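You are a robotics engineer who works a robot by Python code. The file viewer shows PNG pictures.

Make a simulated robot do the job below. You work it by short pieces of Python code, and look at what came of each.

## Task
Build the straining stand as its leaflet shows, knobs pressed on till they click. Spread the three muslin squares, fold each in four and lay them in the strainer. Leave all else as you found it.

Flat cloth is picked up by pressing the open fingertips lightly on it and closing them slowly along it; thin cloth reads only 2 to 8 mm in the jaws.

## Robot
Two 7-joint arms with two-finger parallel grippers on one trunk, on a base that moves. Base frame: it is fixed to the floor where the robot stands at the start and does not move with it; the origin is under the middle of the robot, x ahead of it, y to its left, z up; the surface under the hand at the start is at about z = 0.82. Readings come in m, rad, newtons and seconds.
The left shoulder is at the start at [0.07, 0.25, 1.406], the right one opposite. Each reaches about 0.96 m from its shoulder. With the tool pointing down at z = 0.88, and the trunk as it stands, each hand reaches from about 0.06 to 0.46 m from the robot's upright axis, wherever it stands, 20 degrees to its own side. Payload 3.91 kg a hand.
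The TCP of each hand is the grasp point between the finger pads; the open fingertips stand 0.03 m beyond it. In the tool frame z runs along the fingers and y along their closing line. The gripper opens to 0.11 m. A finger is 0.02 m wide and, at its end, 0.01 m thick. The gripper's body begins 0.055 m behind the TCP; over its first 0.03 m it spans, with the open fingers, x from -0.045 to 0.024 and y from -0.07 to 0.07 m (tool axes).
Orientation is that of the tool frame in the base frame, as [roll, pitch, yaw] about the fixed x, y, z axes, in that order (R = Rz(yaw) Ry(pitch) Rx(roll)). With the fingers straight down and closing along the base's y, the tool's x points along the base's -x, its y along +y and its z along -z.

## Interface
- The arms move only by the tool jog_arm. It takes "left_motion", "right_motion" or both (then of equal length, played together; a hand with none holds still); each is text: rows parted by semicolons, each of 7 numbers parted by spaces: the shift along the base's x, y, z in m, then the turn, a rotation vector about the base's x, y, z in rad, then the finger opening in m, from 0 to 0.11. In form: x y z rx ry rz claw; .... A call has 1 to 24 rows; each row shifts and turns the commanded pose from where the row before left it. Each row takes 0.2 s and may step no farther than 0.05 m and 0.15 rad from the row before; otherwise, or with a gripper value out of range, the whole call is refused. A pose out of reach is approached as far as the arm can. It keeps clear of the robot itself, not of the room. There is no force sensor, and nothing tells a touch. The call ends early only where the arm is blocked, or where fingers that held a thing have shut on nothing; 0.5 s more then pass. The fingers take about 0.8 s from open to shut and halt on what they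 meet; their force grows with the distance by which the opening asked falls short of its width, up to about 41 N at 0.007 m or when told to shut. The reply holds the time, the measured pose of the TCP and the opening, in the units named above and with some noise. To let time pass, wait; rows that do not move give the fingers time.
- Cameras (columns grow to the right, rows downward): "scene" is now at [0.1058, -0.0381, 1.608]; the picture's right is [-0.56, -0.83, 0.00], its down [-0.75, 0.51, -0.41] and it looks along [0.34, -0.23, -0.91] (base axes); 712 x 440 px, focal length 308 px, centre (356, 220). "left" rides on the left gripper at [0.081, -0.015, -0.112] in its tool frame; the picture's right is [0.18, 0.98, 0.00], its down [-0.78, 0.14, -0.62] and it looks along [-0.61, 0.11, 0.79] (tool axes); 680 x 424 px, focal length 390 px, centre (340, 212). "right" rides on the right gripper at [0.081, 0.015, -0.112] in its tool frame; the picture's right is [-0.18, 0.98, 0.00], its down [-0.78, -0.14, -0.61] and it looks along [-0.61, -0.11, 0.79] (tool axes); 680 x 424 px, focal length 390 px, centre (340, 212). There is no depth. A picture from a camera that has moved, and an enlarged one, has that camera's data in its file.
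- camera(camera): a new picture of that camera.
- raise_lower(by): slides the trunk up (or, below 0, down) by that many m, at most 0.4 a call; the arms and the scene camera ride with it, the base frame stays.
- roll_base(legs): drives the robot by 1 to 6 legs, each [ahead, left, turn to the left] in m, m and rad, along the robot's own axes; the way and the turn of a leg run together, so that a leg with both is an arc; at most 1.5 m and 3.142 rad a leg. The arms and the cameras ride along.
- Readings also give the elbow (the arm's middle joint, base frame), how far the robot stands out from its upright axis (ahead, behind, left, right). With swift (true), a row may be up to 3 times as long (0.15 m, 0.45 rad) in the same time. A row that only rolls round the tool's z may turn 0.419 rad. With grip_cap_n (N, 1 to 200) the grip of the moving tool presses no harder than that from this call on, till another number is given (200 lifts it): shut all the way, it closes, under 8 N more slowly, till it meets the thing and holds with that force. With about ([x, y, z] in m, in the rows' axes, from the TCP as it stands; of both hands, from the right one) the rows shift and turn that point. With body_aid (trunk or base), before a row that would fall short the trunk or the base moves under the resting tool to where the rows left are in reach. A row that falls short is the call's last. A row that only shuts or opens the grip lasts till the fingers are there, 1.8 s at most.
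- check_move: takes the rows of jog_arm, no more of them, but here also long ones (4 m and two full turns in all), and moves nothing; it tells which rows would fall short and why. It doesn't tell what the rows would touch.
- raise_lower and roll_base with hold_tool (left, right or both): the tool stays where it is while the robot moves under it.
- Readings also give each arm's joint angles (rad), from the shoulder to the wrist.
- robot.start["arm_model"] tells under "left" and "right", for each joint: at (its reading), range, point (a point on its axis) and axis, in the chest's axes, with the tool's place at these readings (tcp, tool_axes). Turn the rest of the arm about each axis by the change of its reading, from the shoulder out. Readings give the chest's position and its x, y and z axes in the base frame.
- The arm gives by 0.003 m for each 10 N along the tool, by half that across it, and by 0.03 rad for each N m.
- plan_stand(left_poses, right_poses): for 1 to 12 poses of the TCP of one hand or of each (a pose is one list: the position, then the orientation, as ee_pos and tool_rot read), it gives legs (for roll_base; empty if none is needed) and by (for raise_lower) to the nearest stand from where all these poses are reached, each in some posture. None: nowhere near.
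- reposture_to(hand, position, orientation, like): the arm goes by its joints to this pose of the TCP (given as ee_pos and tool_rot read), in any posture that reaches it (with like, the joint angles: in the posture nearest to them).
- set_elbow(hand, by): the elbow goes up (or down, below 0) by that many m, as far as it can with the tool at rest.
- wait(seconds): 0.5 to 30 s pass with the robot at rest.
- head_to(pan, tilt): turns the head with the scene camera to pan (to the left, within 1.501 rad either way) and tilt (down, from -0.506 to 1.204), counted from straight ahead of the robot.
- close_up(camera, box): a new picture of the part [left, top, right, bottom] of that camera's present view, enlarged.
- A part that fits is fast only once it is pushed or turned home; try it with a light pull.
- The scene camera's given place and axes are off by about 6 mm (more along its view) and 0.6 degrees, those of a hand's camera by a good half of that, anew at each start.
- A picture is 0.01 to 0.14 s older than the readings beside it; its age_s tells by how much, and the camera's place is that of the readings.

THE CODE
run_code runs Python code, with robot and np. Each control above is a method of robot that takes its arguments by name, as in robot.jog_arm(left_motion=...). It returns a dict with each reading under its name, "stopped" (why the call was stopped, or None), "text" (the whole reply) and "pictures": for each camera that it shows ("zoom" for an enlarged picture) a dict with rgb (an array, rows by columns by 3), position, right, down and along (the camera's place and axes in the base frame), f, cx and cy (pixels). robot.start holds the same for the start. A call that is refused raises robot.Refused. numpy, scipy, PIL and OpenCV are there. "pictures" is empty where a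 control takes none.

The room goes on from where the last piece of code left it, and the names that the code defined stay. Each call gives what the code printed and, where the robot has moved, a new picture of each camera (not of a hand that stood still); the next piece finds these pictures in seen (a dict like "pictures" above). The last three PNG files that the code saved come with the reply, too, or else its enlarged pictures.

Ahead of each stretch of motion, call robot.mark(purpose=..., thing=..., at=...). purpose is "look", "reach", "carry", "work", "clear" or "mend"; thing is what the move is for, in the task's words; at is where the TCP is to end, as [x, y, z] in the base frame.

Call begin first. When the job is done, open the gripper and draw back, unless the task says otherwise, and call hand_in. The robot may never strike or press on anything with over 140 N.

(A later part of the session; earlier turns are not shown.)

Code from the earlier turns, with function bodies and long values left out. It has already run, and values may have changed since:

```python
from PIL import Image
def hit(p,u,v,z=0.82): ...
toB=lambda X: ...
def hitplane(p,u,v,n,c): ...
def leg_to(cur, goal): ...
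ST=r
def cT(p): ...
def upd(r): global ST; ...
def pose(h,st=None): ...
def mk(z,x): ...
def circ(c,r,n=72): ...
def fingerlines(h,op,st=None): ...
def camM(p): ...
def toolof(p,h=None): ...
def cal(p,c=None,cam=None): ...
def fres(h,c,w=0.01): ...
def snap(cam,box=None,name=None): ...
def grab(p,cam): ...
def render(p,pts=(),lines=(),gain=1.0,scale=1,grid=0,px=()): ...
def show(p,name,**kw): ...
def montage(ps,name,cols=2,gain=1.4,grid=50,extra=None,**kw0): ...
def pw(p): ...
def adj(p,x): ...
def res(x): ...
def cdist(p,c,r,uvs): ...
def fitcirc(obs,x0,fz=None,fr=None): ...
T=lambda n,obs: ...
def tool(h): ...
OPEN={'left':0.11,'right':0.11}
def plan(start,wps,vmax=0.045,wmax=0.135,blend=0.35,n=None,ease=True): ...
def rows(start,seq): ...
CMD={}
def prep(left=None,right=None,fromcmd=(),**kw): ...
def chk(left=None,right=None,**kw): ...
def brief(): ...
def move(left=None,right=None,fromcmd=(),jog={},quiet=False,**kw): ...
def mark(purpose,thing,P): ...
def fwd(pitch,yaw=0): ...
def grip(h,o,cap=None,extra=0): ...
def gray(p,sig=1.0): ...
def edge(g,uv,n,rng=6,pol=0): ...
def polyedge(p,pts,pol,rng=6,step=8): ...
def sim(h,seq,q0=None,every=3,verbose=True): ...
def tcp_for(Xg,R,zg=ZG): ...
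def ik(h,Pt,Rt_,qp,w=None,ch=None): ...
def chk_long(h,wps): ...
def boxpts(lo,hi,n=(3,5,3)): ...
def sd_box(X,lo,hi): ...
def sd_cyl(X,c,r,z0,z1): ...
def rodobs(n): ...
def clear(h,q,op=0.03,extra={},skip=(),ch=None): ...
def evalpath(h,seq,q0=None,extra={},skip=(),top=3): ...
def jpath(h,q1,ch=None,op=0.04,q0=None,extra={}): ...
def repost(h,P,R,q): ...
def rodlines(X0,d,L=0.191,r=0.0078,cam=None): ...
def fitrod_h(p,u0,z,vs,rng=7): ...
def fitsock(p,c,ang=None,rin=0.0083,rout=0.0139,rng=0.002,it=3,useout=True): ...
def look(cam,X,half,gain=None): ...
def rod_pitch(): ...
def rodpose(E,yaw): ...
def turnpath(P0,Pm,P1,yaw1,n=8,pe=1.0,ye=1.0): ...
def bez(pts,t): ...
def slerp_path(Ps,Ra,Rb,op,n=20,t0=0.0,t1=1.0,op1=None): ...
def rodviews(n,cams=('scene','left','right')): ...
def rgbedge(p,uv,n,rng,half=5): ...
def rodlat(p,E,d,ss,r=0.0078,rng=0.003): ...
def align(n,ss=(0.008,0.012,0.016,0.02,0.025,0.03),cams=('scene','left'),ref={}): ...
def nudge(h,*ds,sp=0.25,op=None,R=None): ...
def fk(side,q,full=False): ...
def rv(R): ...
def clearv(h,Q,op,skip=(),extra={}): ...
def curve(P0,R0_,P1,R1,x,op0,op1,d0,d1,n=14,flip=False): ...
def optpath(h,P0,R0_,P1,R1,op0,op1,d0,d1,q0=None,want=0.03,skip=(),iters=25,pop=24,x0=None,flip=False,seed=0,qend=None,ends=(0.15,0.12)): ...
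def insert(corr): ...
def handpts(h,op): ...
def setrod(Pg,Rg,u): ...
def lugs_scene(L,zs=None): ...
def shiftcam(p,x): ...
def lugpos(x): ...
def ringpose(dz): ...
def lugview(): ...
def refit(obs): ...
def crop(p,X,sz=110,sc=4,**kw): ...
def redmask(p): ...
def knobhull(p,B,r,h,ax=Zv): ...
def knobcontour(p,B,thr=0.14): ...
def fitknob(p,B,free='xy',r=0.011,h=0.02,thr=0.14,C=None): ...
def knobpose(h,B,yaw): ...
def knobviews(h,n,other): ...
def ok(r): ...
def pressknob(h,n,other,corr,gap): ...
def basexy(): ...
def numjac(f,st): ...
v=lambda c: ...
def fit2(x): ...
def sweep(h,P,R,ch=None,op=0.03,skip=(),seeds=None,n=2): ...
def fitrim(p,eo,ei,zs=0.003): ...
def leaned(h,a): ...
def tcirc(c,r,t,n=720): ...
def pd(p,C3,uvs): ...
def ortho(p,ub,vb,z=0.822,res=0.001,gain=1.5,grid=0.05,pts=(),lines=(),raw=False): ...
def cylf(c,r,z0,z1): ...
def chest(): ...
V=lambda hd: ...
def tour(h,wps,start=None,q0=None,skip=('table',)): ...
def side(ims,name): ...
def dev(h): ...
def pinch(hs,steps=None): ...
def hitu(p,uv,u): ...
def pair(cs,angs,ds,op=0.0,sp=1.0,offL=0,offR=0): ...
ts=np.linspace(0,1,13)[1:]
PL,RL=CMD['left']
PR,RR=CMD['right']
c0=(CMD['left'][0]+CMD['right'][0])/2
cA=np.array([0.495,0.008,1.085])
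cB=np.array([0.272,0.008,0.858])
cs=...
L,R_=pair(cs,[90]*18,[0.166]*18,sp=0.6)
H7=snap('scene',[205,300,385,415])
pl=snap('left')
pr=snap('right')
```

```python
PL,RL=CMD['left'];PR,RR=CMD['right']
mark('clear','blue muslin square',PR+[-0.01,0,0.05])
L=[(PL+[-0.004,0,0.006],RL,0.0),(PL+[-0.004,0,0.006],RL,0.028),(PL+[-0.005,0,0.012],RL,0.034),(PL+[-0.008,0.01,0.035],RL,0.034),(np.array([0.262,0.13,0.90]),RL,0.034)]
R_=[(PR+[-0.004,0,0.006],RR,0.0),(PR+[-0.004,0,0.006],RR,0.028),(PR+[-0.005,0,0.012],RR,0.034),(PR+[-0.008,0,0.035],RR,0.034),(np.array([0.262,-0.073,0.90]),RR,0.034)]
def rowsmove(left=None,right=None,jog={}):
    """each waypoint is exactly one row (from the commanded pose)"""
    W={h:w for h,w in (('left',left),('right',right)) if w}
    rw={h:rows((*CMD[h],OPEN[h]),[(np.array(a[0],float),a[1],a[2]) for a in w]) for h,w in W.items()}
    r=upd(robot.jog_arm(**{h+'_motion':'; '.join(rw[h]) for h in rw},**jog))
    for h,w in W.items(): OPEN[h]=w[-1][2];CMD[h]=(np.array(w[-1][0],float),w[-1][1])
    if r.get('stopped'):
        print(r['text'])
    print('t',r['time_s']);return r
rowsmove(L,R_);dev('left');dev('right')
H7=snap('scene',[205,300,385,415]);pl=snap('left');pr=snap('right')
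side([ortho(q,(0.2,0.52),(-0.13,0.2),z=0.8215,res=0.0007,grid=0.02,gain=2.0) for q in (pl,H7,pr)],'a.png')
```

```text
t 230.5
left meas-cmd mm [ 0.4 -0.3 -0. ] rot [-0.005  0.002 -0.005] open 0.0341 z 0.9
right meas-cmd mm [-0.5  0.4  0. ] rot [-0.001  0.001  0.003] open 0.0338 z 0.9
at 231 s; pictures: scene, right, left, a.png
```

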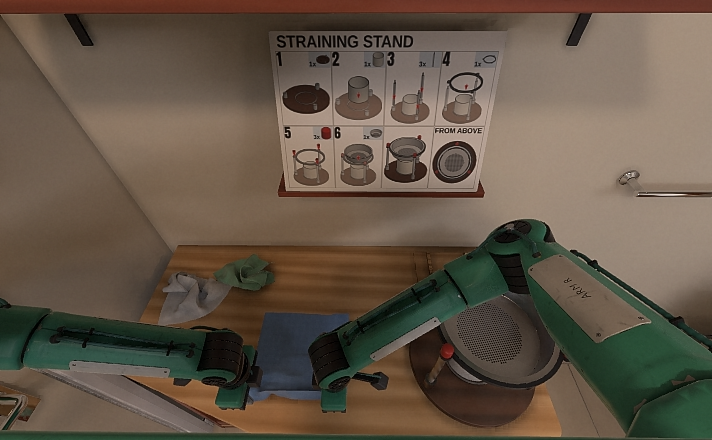

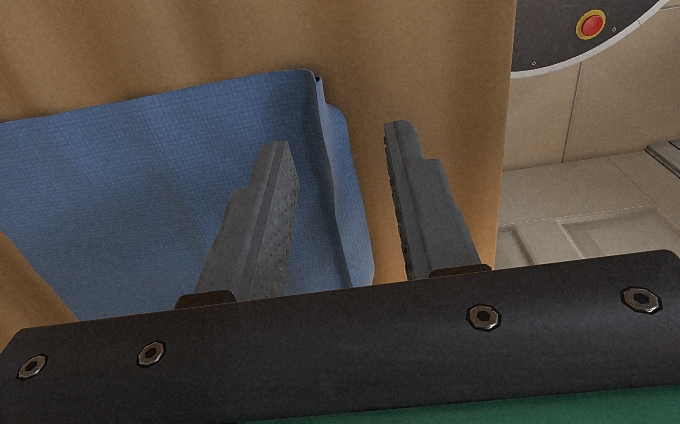

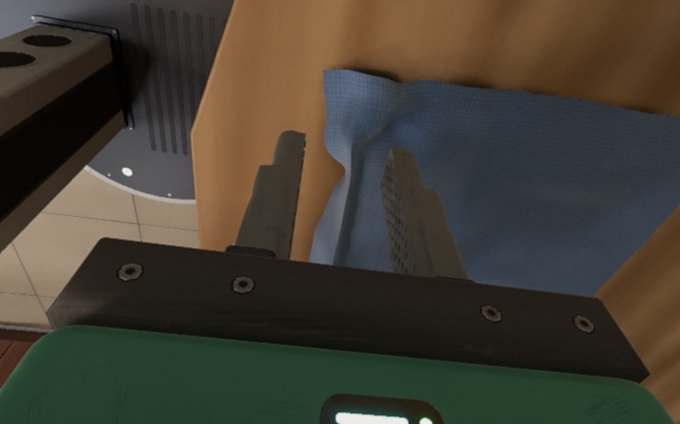

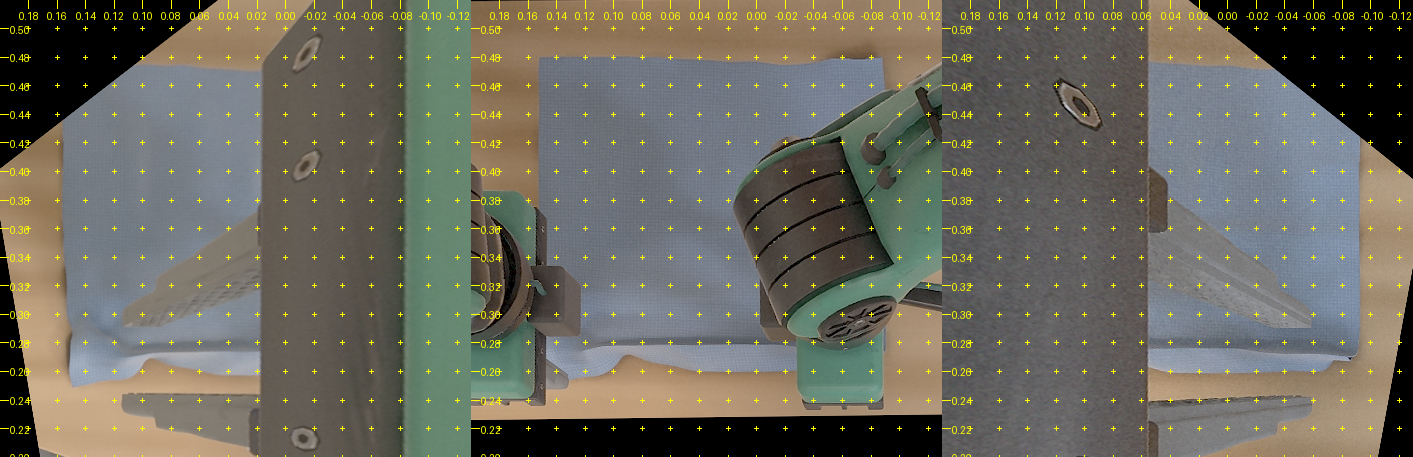

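```python
a=snap('right',[260,50,400,137]);b=snap('left',[290,50,470,162+20]);c=snap('right',[260,130,460,290]);d=snap('scene',[235,365,355,425])
montage([a,b,c,d],'a.png',gain=2)
```

```text
at 231 s; pictures: a.png
```

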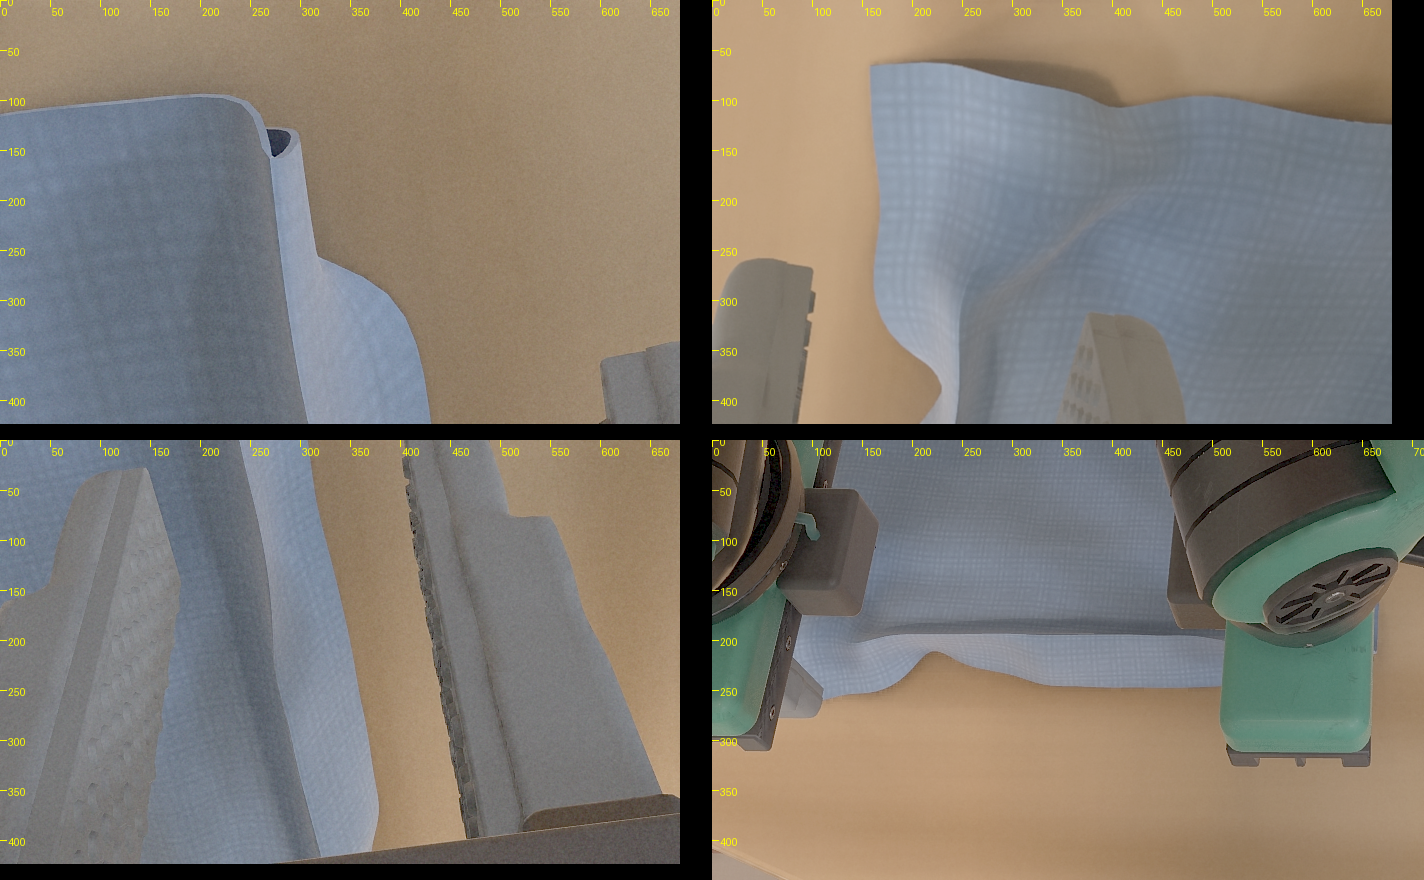

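```python
pl=snap('left',[260,50,480,290]);pr=snap('right',[240,50,460,290]);ps=snap('scene',[235,365,355,425])
ims=[ortho(pl,(0.23,0.31),(0.0,0.17),z=0.8215,res=0.00025,grid=0.01,gain=2.0),ortho(pr,(0.23,0.31),(-0.11,0.06),z=0.8215,res=0.00025,grid=0.01,gain=2.0)]
M=Image.new('RGB',(1360,640));M.paste(ims[0],(0,0));M.paste(ims[1],(680,0));M.paste(ortho(ps,(0.23,0.31),(-0.11,0.17),z=0.8215,res=0.00025,grid=0.01,gain=2.0),(0,320));M.save('a.png')
```

```text
at 231 s; pictures: a.png
```

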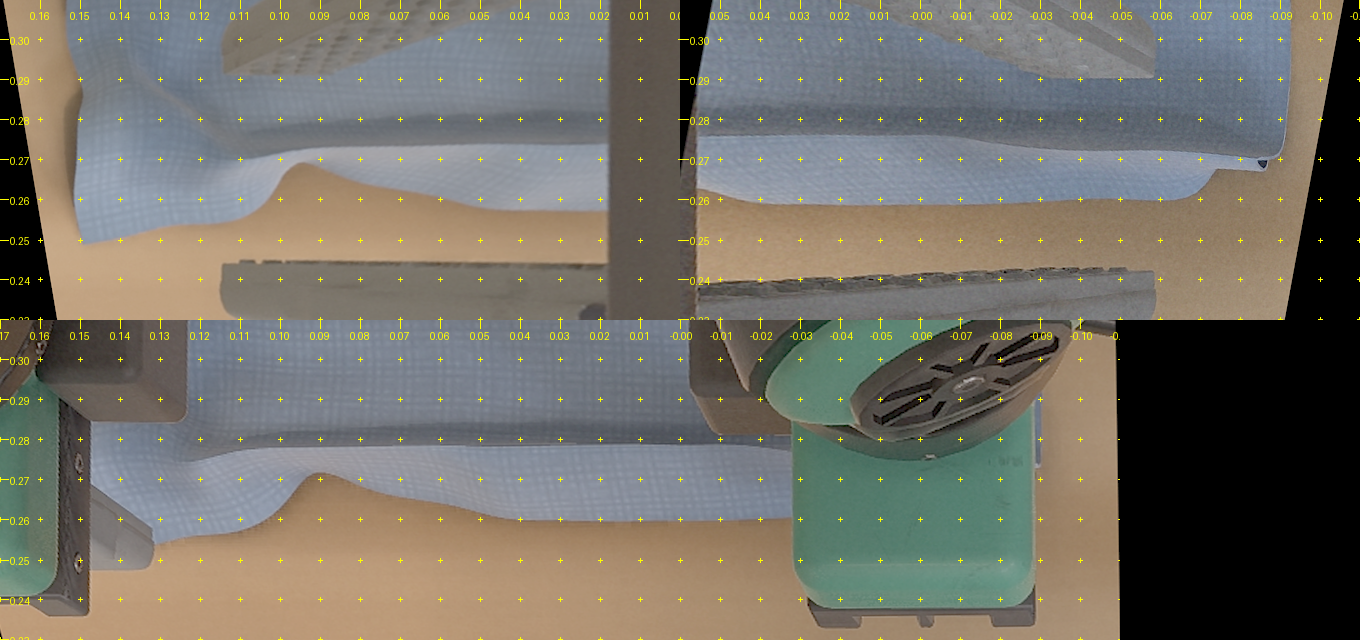

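```python
def defl(h): return tool(h)[0][2]-CMD[h][0][2]
def press(hs,want=0.0015,tol=0.0007,maxstep=0.002):
    for it in range(3):
        W={}
        for h in hs:
            d=defl(h)
            if d<want-tol: W[h]=[(CMD[h][0]-[0,0,min(maxstep,want-d+0.0006)],CMD[h][1],OPEN[h])]
        if not W: break
        rowsmove(**W)
    for h in hs: dev(h)
GL=np.array([0.277,0.122,0.8468]);GR=np.array([0.2775,-0.055,0.8495])
mark('work','blue muslin square',GR)
move(left=[(GL+[0,0,0.014],V(-90),0.026,0.7),(GL,V(-90),0.026,0.25)],right=[(GR+[0,0,0.014],V(90),0.021,0.7),(GR,V(90),0.021,0.25)],fromcmd=['left','right'],quiet=True)
dev('left');dev('right')
press(['left','right'])
a0=snap('left',[200,50,480,225]);b0=snap('right',[200,50,480,225])
GL=CMD['left'][0];GR=CMD['right'][0]
fr=np.array([1/3,2/3,1])
rowsmove([(GL+[-0.0075*f,0,0],V(-90),0.026+0.015*f) for f in fr],[(GR+[-0.01*f,0,0],V(90),0.021+0.02*f) for f in fr])
dev('left');dev('right')
a=snap('left',[200,50,480,225]);b=snap('right',[200,50,480,225])
montage([a0,b0,a,b],'a.png',gain=2)
```

```text
left meas-cmd mm [ 0.5 -0.3  2.5] rot [-0.004  0.003 -0.005] open 0.0262 z 0.8493
right meas-cmd mm [-0.6  0.8  2.3] rot [-0.     0.003  0.003] open 0.0209 z 0.8518
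left meas-cmd mm [ 0.5 -0.3  2.5] rot [-0.004  0.003 -0.005] open 0.0262 z 0.8493
right meas-cmd mm [-0.6  0.8  2.3] rot [-0.     0.003  0.003] open 0.0209 z 0.8518
t 232.8
left meas-cmd mm [ 2.7 -1.   2.6] rot [-0.004  0.004 -0.005] open 0.0406 z 0.8494
right meas-cmd mm [0.4 0.7 2.3] rot [0.002 0.003 0.003] open 0.0406 z 0.8518
at 233 s; pictures: scene, right, left, a.png
```

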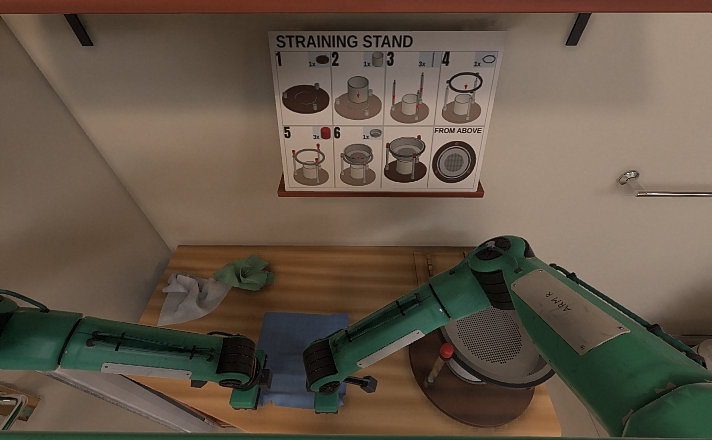

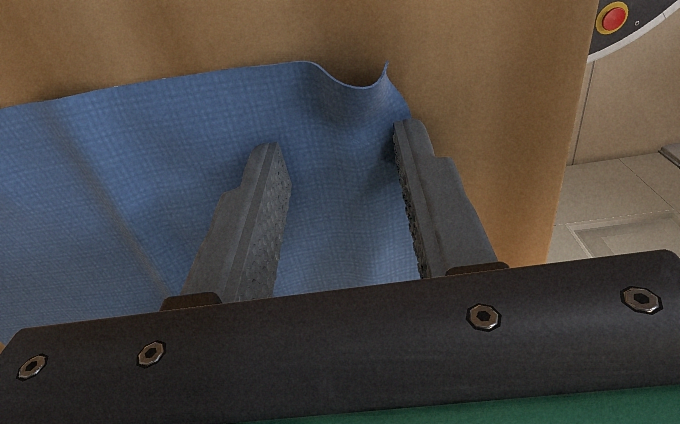

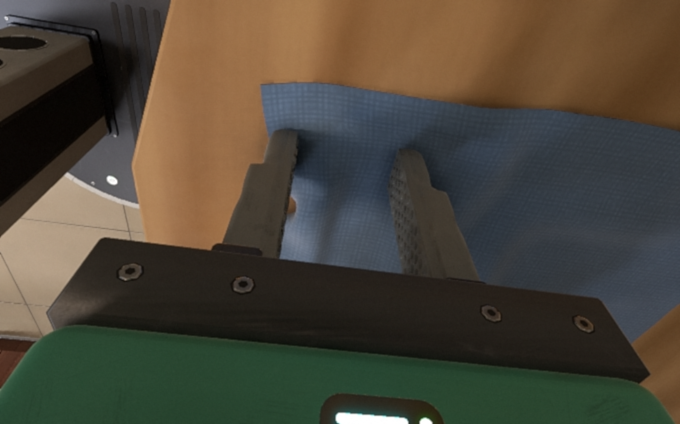

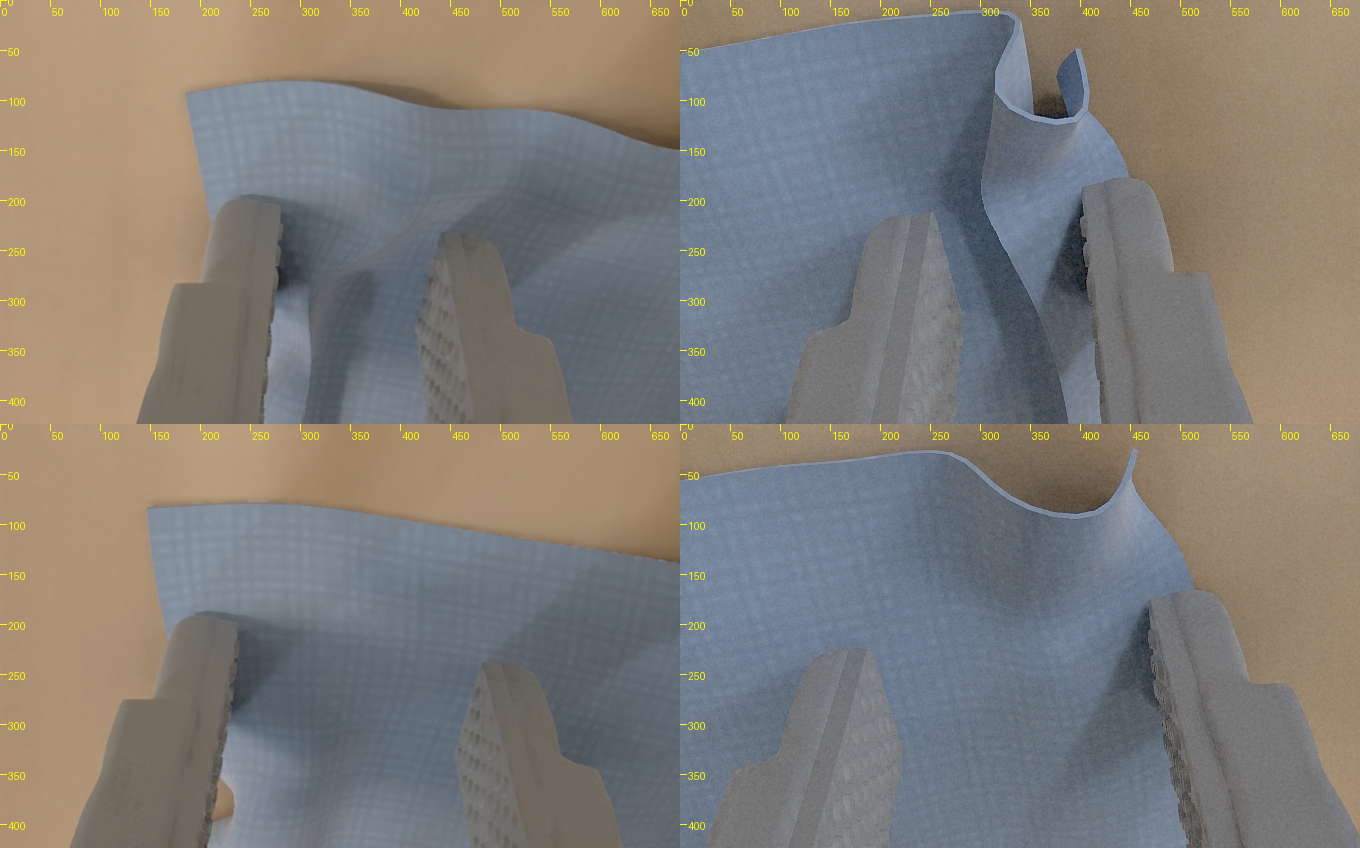

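```python
GL=CMD['left'][0];GR=CMD['right'][0]
TL=np.array([0.36,0.125,0.915]);TR=np.array([0.36,-0.063,0.915])
mark('reach','blue muslin square',TR)
move(left=[(GL+[0,0,0.03],V(-90),0.041,0.6),(TL+[-0.05,0,0],V(-90),0.041),(TL,V(-90),0.041)],right=[(GR+[0,0,0.03],V(90),0.041,0.6),(TR+[-0.05,0,0],V(90),0.041),(TR,V(90),0.041)],fromcmd=['left','right'],quiet=True)
dev('left');dev('right')
def trio(ub=(0.2,0.52),vb=(-0.13,0.2),z=0.8205,res=0.0007,name='a.png',box=[205,300,385,415],pts=()):
    ps=snap('scene',box);pl=snap('left');pr=snap('right')
    side([ortho(q,ub,vb,z=z,res=res,grid=0.02,gain=2.0,pts=pts) for q in (pl,ps,pr)],name);return pl,ps,pr
pl,ps,pr=trio()
```

```text
left meas-cmd mm [ 0.8 -0.3 -0.3] rot [-0.005  0.005 -0.004] open 0.0408 z 0.9147
right meas-cmd mm [-0.2 -0.3 -0.3] rot [-0.     0.002  0.003] open 0.0406 z 0.9147
at 235 s; pictures: scene, right, left, a.png
```

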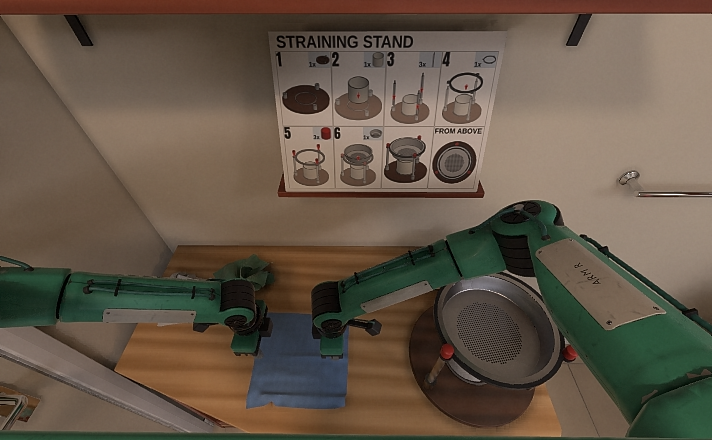

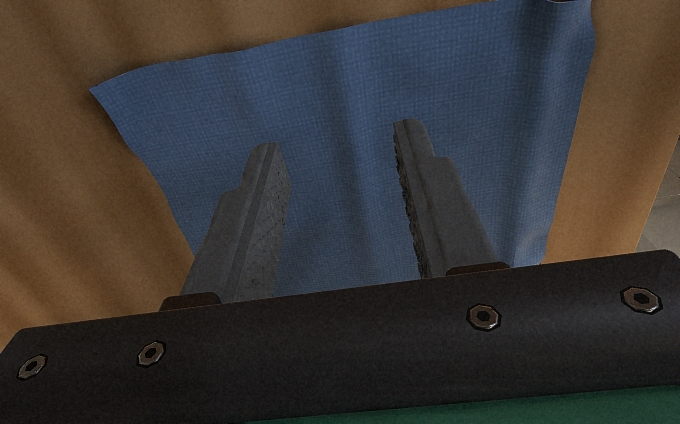

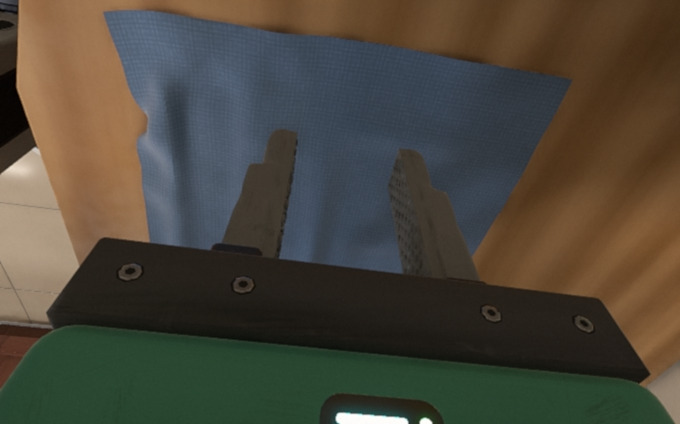

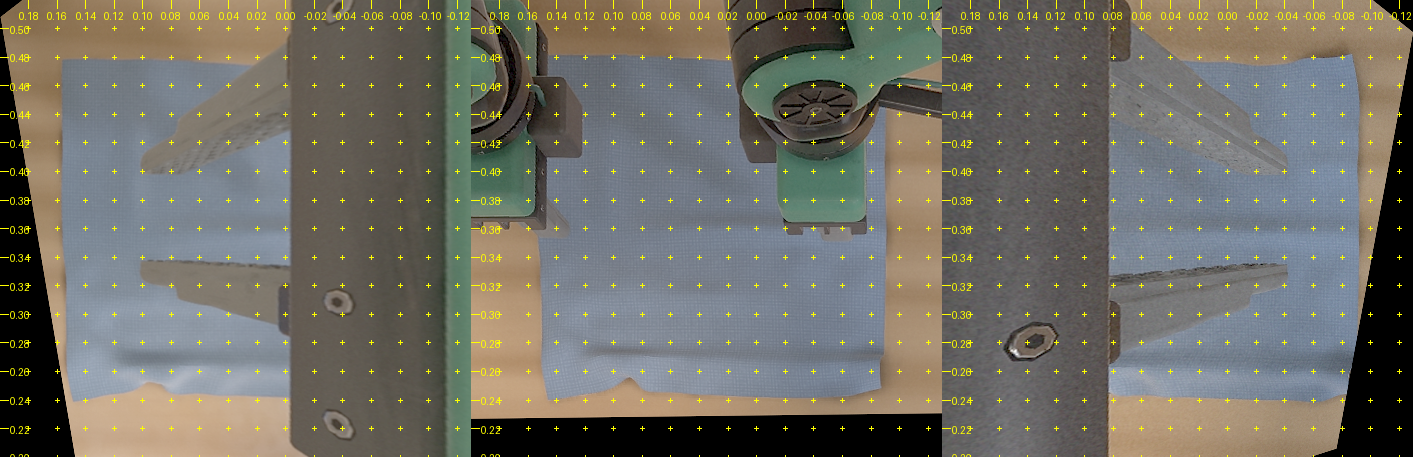

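```python
GL=np.array([0.358,0.128,0.8478]);GR=np.array([0.359,-0.066,0.8502])
mark('reach','blue muslin square',GR)
move(left=[(GL+[0,0,0.012],V(-90),0.041,0.8),(GL,V(-90),0.041,0.25)],right=[(GR+[0,0,0.012],V(90),0.041,0.8),(GR,V(90),0.041,0.25)],fromcmd=['left','right'],quiet=True)
press(['left','right'])
pinch(['left','right'])
pl,ps,pr=trio()
```

```text
left meas-cmd mm [ 0.5 -0.3  1.5] rot [-0.003  0.003 -0.005] open 0.0408 z 0.8493
right meas-cmd mm [-0.2 -0.1  1.5] rot [0.001 0.001 0.003] open 0.0406 z 0.8517
left meas-cmd mm [ 0.4 -0.4  1.5] rot [-0.004  0.002 -0.003] open 0.0022 z 0.8493
right meas-cmd mm [-0.7  0.5  1.5] rot [ 0.     0.001 -0.002] open 0.0022 z 0.8517
t 242.7 None
at 243 s; pictures: scene, right, left, a.png
```

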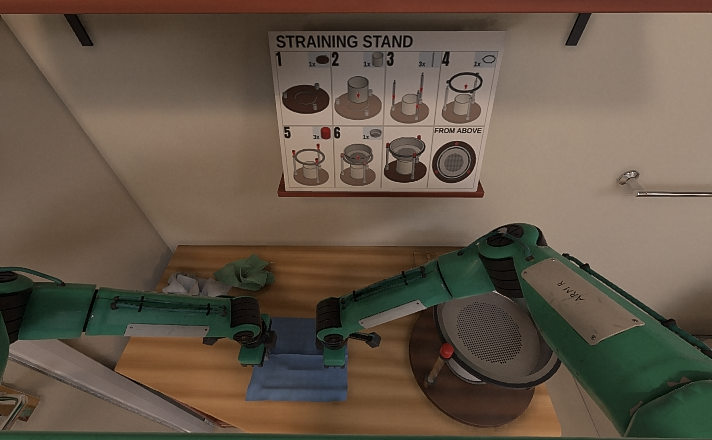

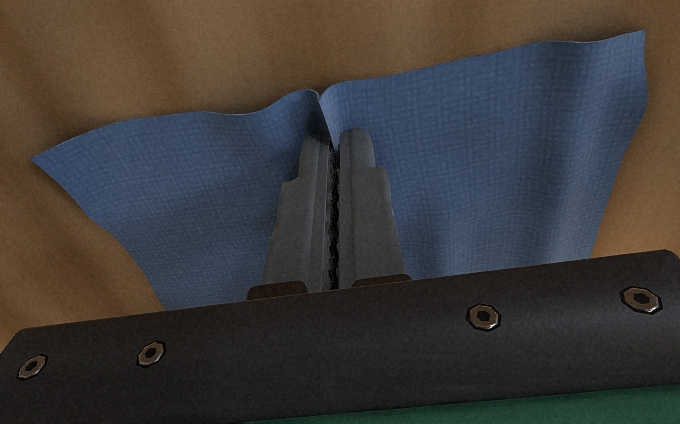

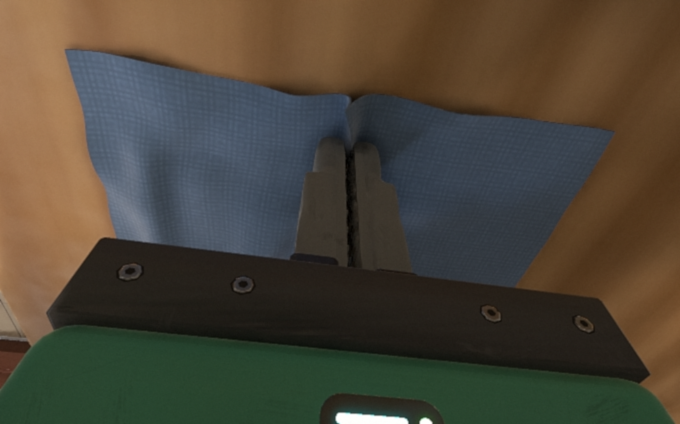

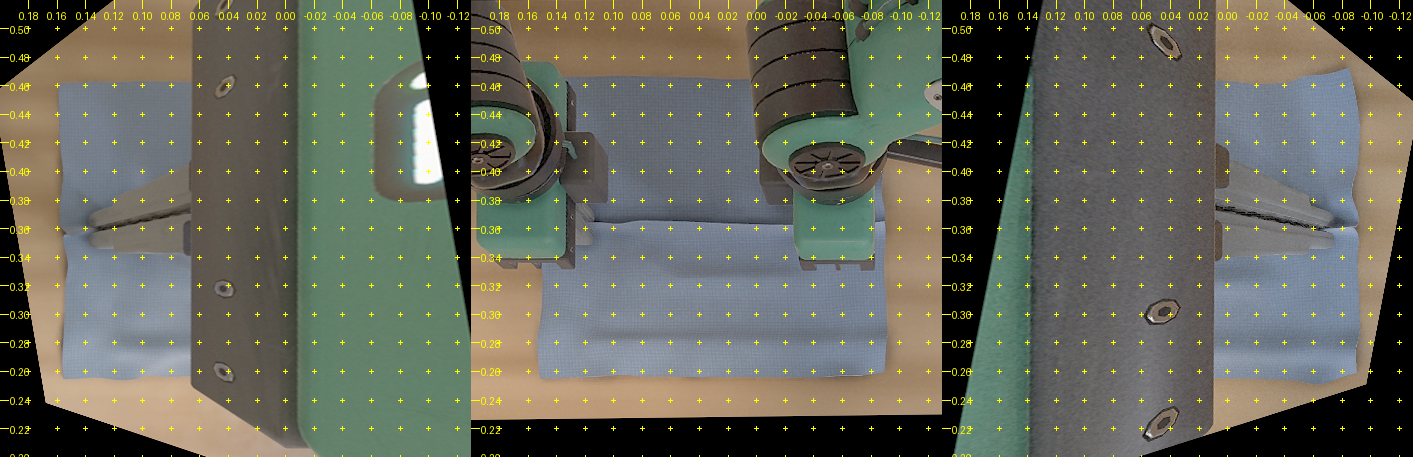

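```python
GL=CMD['left'][0];GR=CMD['right'][0]
TL=np.array([0.358,0.128,0.985]);TR=np.array([0.359,-0.066,0.987])
mark('work','blue muslin square',TR)
move(left=[(GL+[0,0,0.015],V(-90),0,0.4),(TL,V(-90),0,0.7)],right=[(GR+[0,0,0.015],V(90),0,0.4),(TR,V(90),0,0.7)],fromcmd=['left','right'],quiet=True)
dev('left');dev('right')
a=snap('left',[240,0,480,150]);b=snap('right',[220,0,460,150]);c=look('scene',[0.36,0.03,0.9],0.1)
montage([a,b,c],'a.png',gain=2)
```

```text
left meas-cmd mm [ 0.1  0.1 -0.3] rot [-0.006  0.004 -0.002] open 0.0019 z 0.9847
right meas-cmd mm [ 0.4  0.3 -0.7] rot [ 0.     0.001 -0.001] open 0.0022 z 0.9863
at 245 s; pictures: scene, right, left, a.png
```

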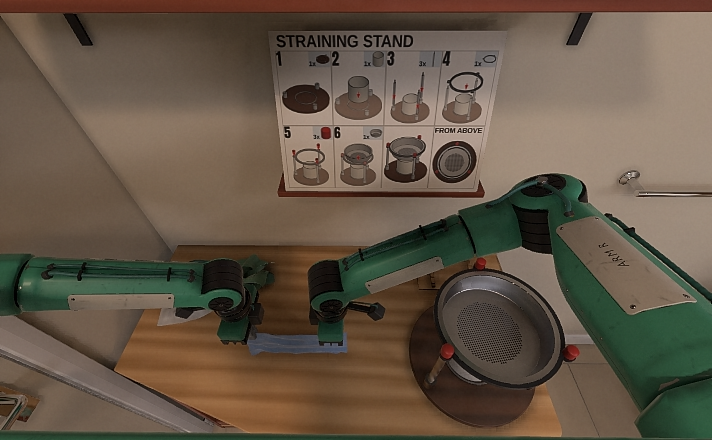

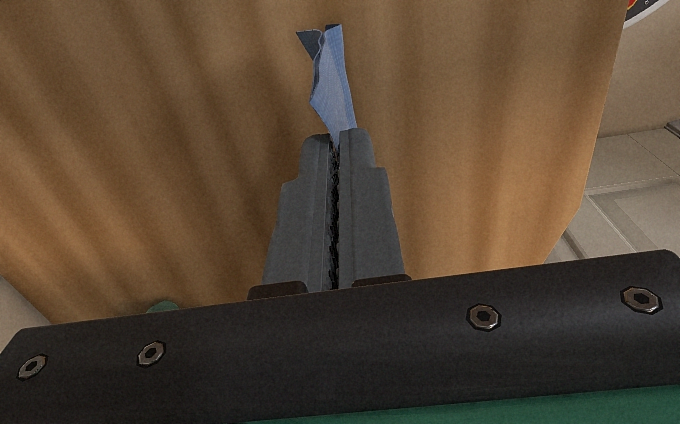

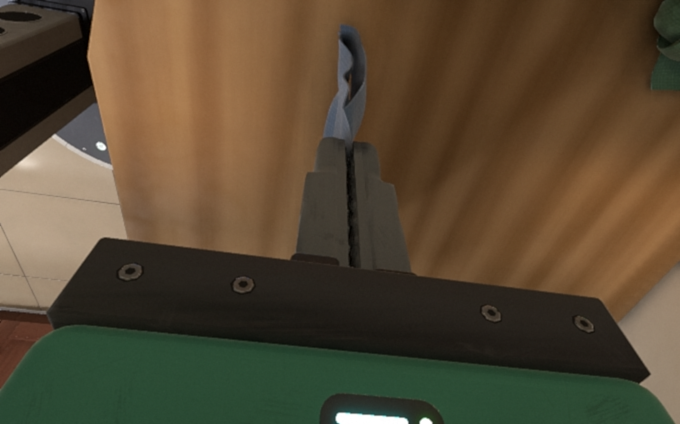

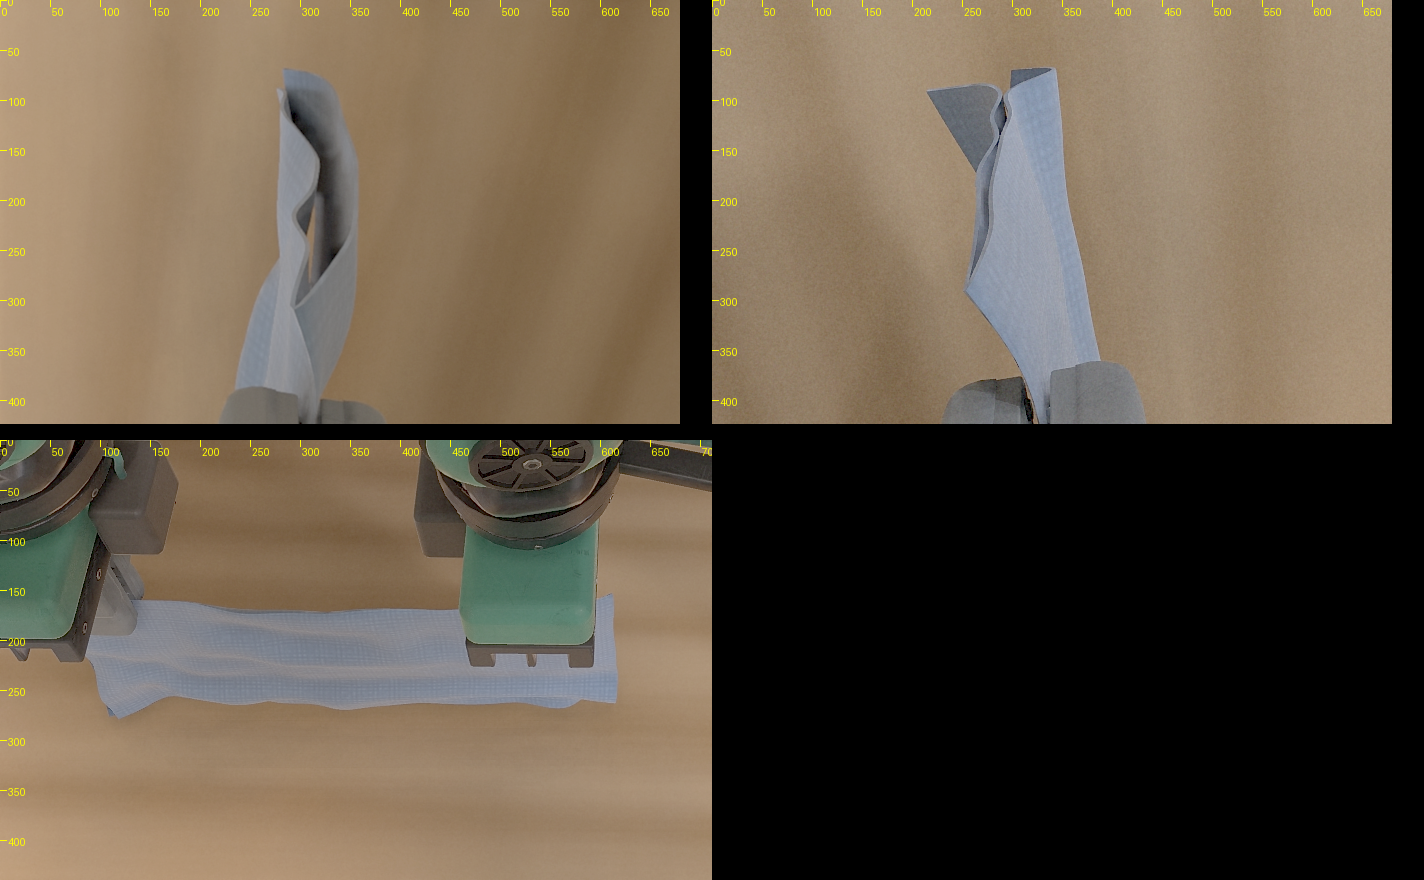

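```python
def lay2(u0,u1,hang,vL,vR,sp=0.5):
    sg=np.sign(u1-u0);W={}
    for h,v,z0,hd in (('left',vL,0.8493,-90),('right',vR,0.8517,90)):
        P=CMD[h][0];A=np.array([u0,v,z0+hang+0.018]);B=np.array([u1,v,z0+0.007])
        w=[(bez([P,(P+A)/2+[0,0,0.012],A],t),V(hd),0,sp*1.3) for t in (0.33,0.66,1)]
        w+=[(bez([A,A+[sg*0.035,0,-0.04],B+[-sg*0.055,0,0.018],B],t),V(hd),0,sp) for t in ts];W[h]=w
    return W
W=lay2(0.425,0.295,0.104,0.128,-0.066)
for h,w in W.items(): evalpath(h,plan((*CMD[h],0),w),top=3,skip=('table',))
mark('work','blue muslin square',W['right'][-1][0])
move(**W,fromcmd=['left','right'],quiet=True)
a0=snap('left');b0=snap('right')
def tipover(hs,d,op=0.024,rise=0.04):
    d=np.array(d,float);W={}
    for h in hs:
        P,R=CMD[h]
        W[h]=[(P,R,0.014),(P+d*0.006,R,op),(P+d*0.018+[0,0,0.001],R,op),(P+d*0.03+[0,0,0.005],R,op),(P+d*0.036+[0,0,0.018],R,op),(P+d*0.036+[0,0,rise],R,op)]
    rowsmove(**W)
mark('clear','blue muslin square',CMD['right'][0]+[-0.036,0,0.04])
tipover(['left','right'],[-1,0,0])
pl,ps,pr=trio()
montage([a0,b0],'b.png',gain=1.8)
```

```text
rows 12 err 0.000 jmargin [1.7  1.25 0.55 0.47 1.69 0.86 2.59] qend [ 0.99  0.85 -2.02  1.93  0.77 -0.98 -0.14] elb [0.24 0.42 1.26] [(('upper', 'lwall'), 0.048), (('fore', 'lwall'), 0.062), (('fore', 'ledge'), 0.124)]
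   rows 12 err 0.000 jmargin [1.63 0.47 0.43 0.79 1.56 0.83 2.73] qend [ 1.1   0.07 -2.13  1.63  0.99 -1.07  0.28] elb [ 0.37 -0.38  1.23] [(('fore', 'r2'), 0.055), (('fore', 'strainer'), 0.071), (('fore', 'ring'), 0.072)]
t 250.0
at 250 s; pictures: scene, right, left, a.png, b.png
```

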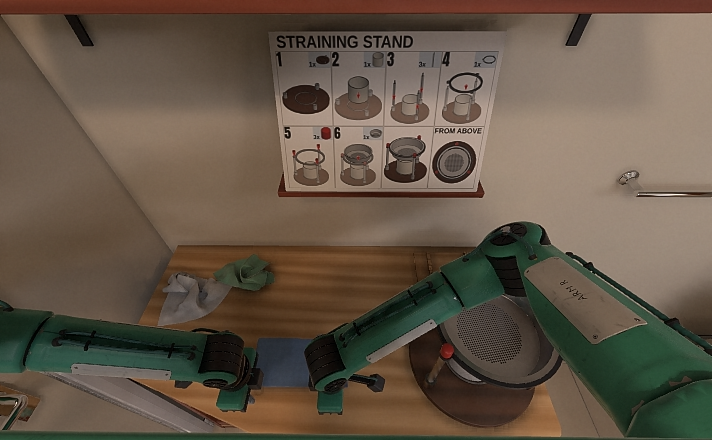

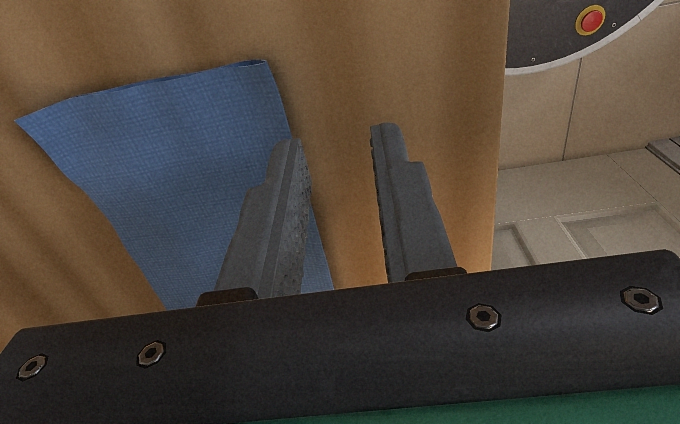

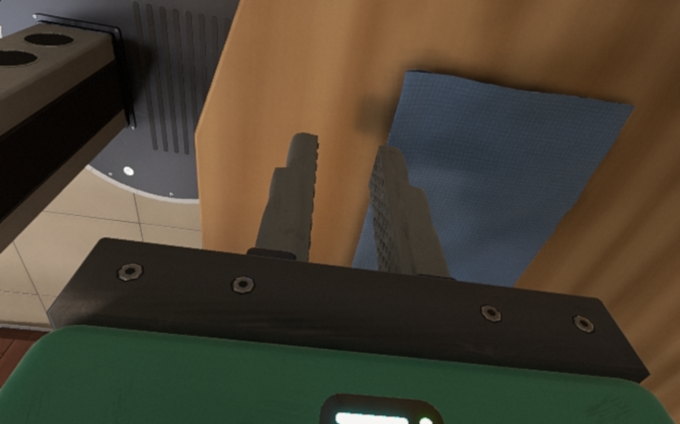

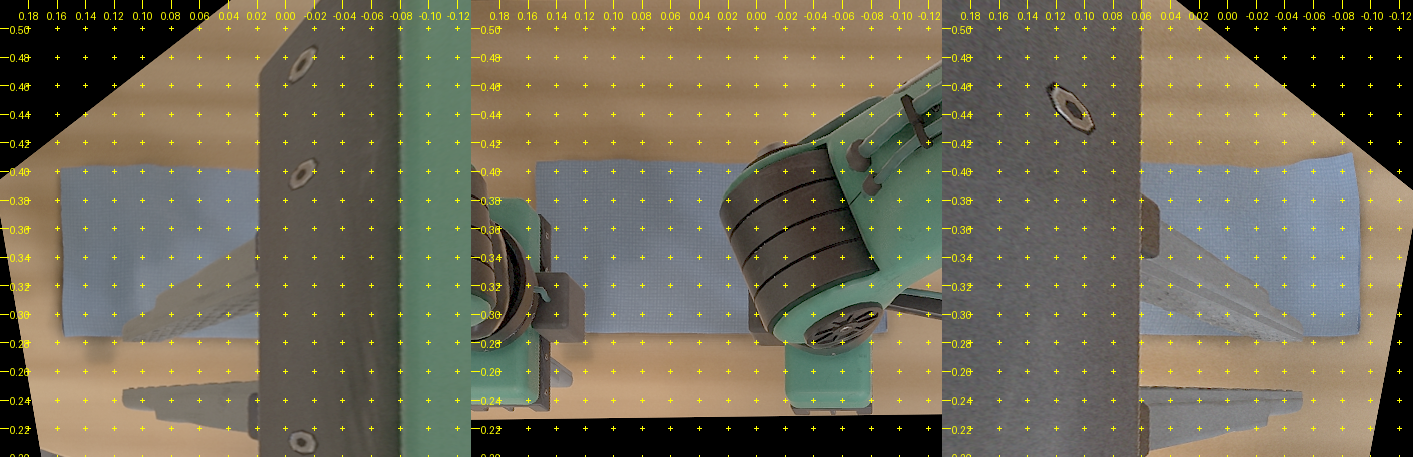

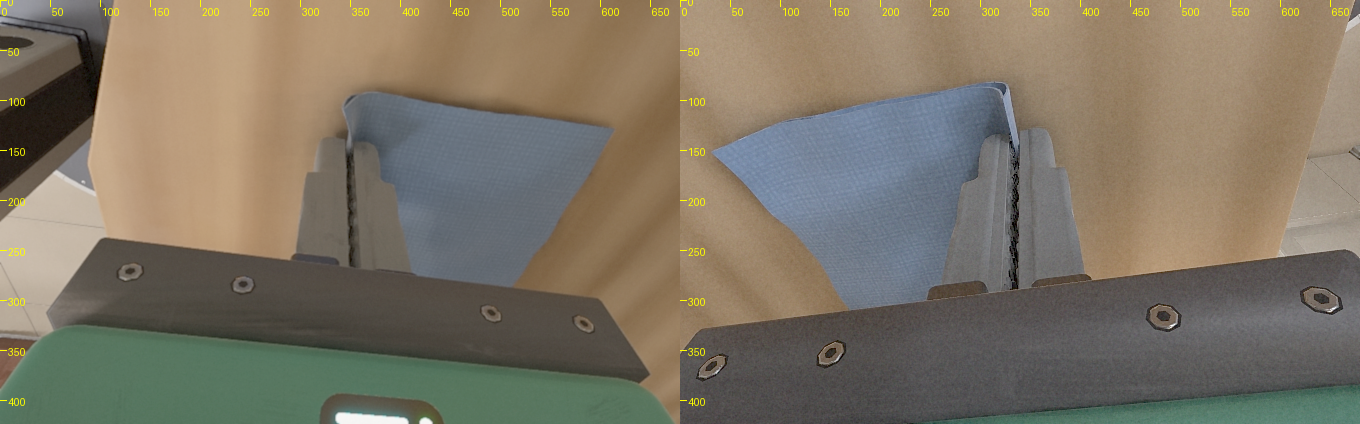

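```python
PL,RL=CMD['left'];PR,RR=CMD['right']
TL=np.array([0.47,0.215,0.97]);TR=np.array([0.345,0.0315,0.895])
L=slerp_path([PL,PL+[0.06,0.0,0.05],TL+[-0.08,-0.02,0],TL],RL,V(-10),0.024,op1=0.034)
R_=slerp_path([PR,PR+[0.04,0.01,0.015],TR+[0,-0.03,0.02],TR],RR,V(0),0.024,op1=0.056)
for h,w in (('left',L),('right',R_)): evalpath(h,plan((*CMD[h],0.024),w),top=3,skip=('table',))
mark('reach','blue muslin square',TR)
move(left=L,right=R_,fromcmd=['left','right'],wmax=0.145)
ps=snap('scene',[205,300,385,415]);pr=snap('right')
side([ortho(q,(0.24,0.44),(-0.12,0.18),z=0.8215,res=0.0005,grid=0.02,gain=2.0) for q in (ps,pr)],'a.png')
```

```text
rows 12 err 0.000 jmargin [1.86 1.34 0.58 0.41 1.64 0.85 2.35] qend [ 1.11  0.97 -1.66  1.71  1.22 -1.16  0.65] elb [0.23 0.45 1.31] [(('upper', 'lwall'), 0.026), (('fore', 'lwall'), 0.04), (('fore', 'ledge'), 0.14)]
   rows 13 err 0.000 jmargin [1.84 0.35 0.47 0.74 1.86 0.67 1.44] qend [ 0.92 -0.06 -1.75  1.37  0.94 -1.34  1.57] elb [ 0.33 -0.33  1.18] [(('fore', 'r2'), 0.061), (('upper', 'r2'), 0.065), (('fore', 'strainer'), 0.078)]
12 rows, t 252.9
left [0.4705 0.2151 0.9691] z [-0.0007 -0.0083 -1.    ] x [-0.9843  0.1764 -0.0008] open 0.0329 q [1.127, 0.974, -1.676, 1.721, 1.234, -1.148, 0.653] elb [0.2276 0.4483 1.3192]
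right [0.3451 0.0315 0.8944] z [ 0.0016  0.0006 -1.    ] x [-1.      0.0036 -0.0016] open 0.055 q [0.925, -0.058, -1.763, 1.382, 0.944, -1.337, 1.585] elb [ 0.3282 -0.3281  1.1821]
at 253 s; pictures: scene, right, left, a.png
```

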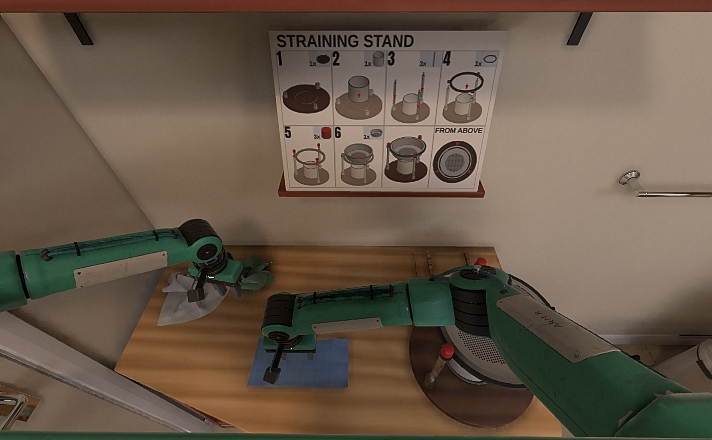

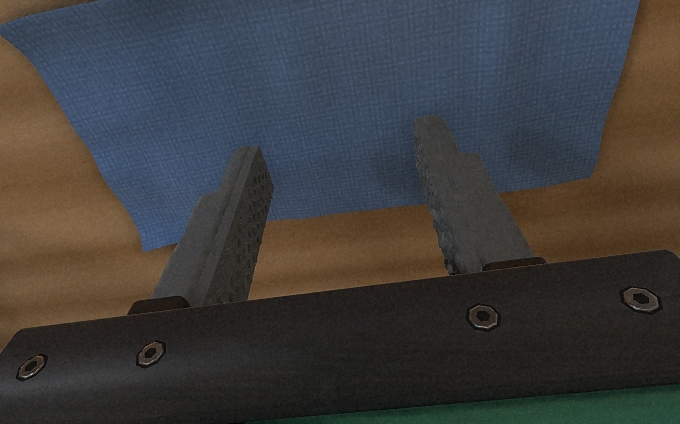

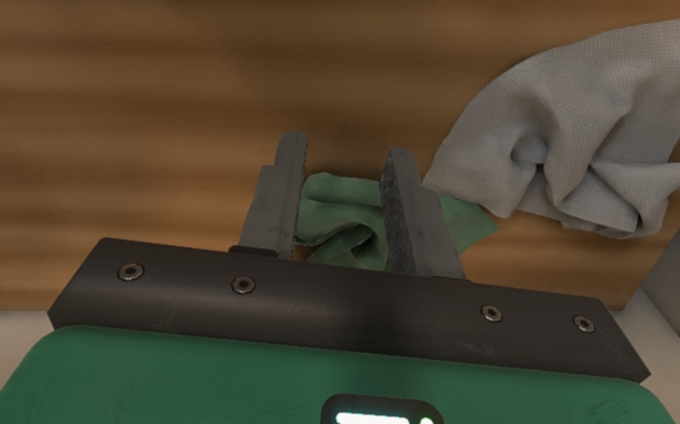

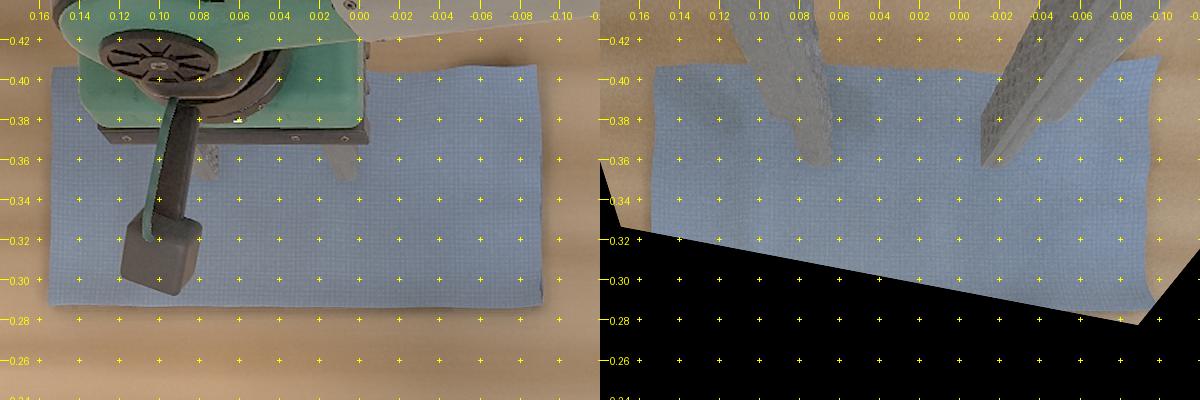

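```python
GR=np.array([0.347,0.030,0.8505])
mark('reach','blue muslin square',GR)
move(right=[(GR+[0,0,0.012],V(0),0.056,0.8),(GR,V(0),0.056,0.25)],fromcmd=['right'],quiet=True)
press(['right'],want=0.002)
pinch(['right'])
ps=snap('scene',[235,325,365,405]);pr=snap('right')
montage([ps,pr],'a.png',gain=2)
```

```text
right meas-cmd mm [-0.8  0.   1.7] rot [ 0.    -0.002 -0.   ] open 0.055 z 0.8522
right meas-cmd mm [-0.5  0.2  1.8] rot [-0.002 -0.002 -0.002] open 0.0029 z 0.8523
t 260.8 None
at 261 s; pictures: scene, right, a.png
```

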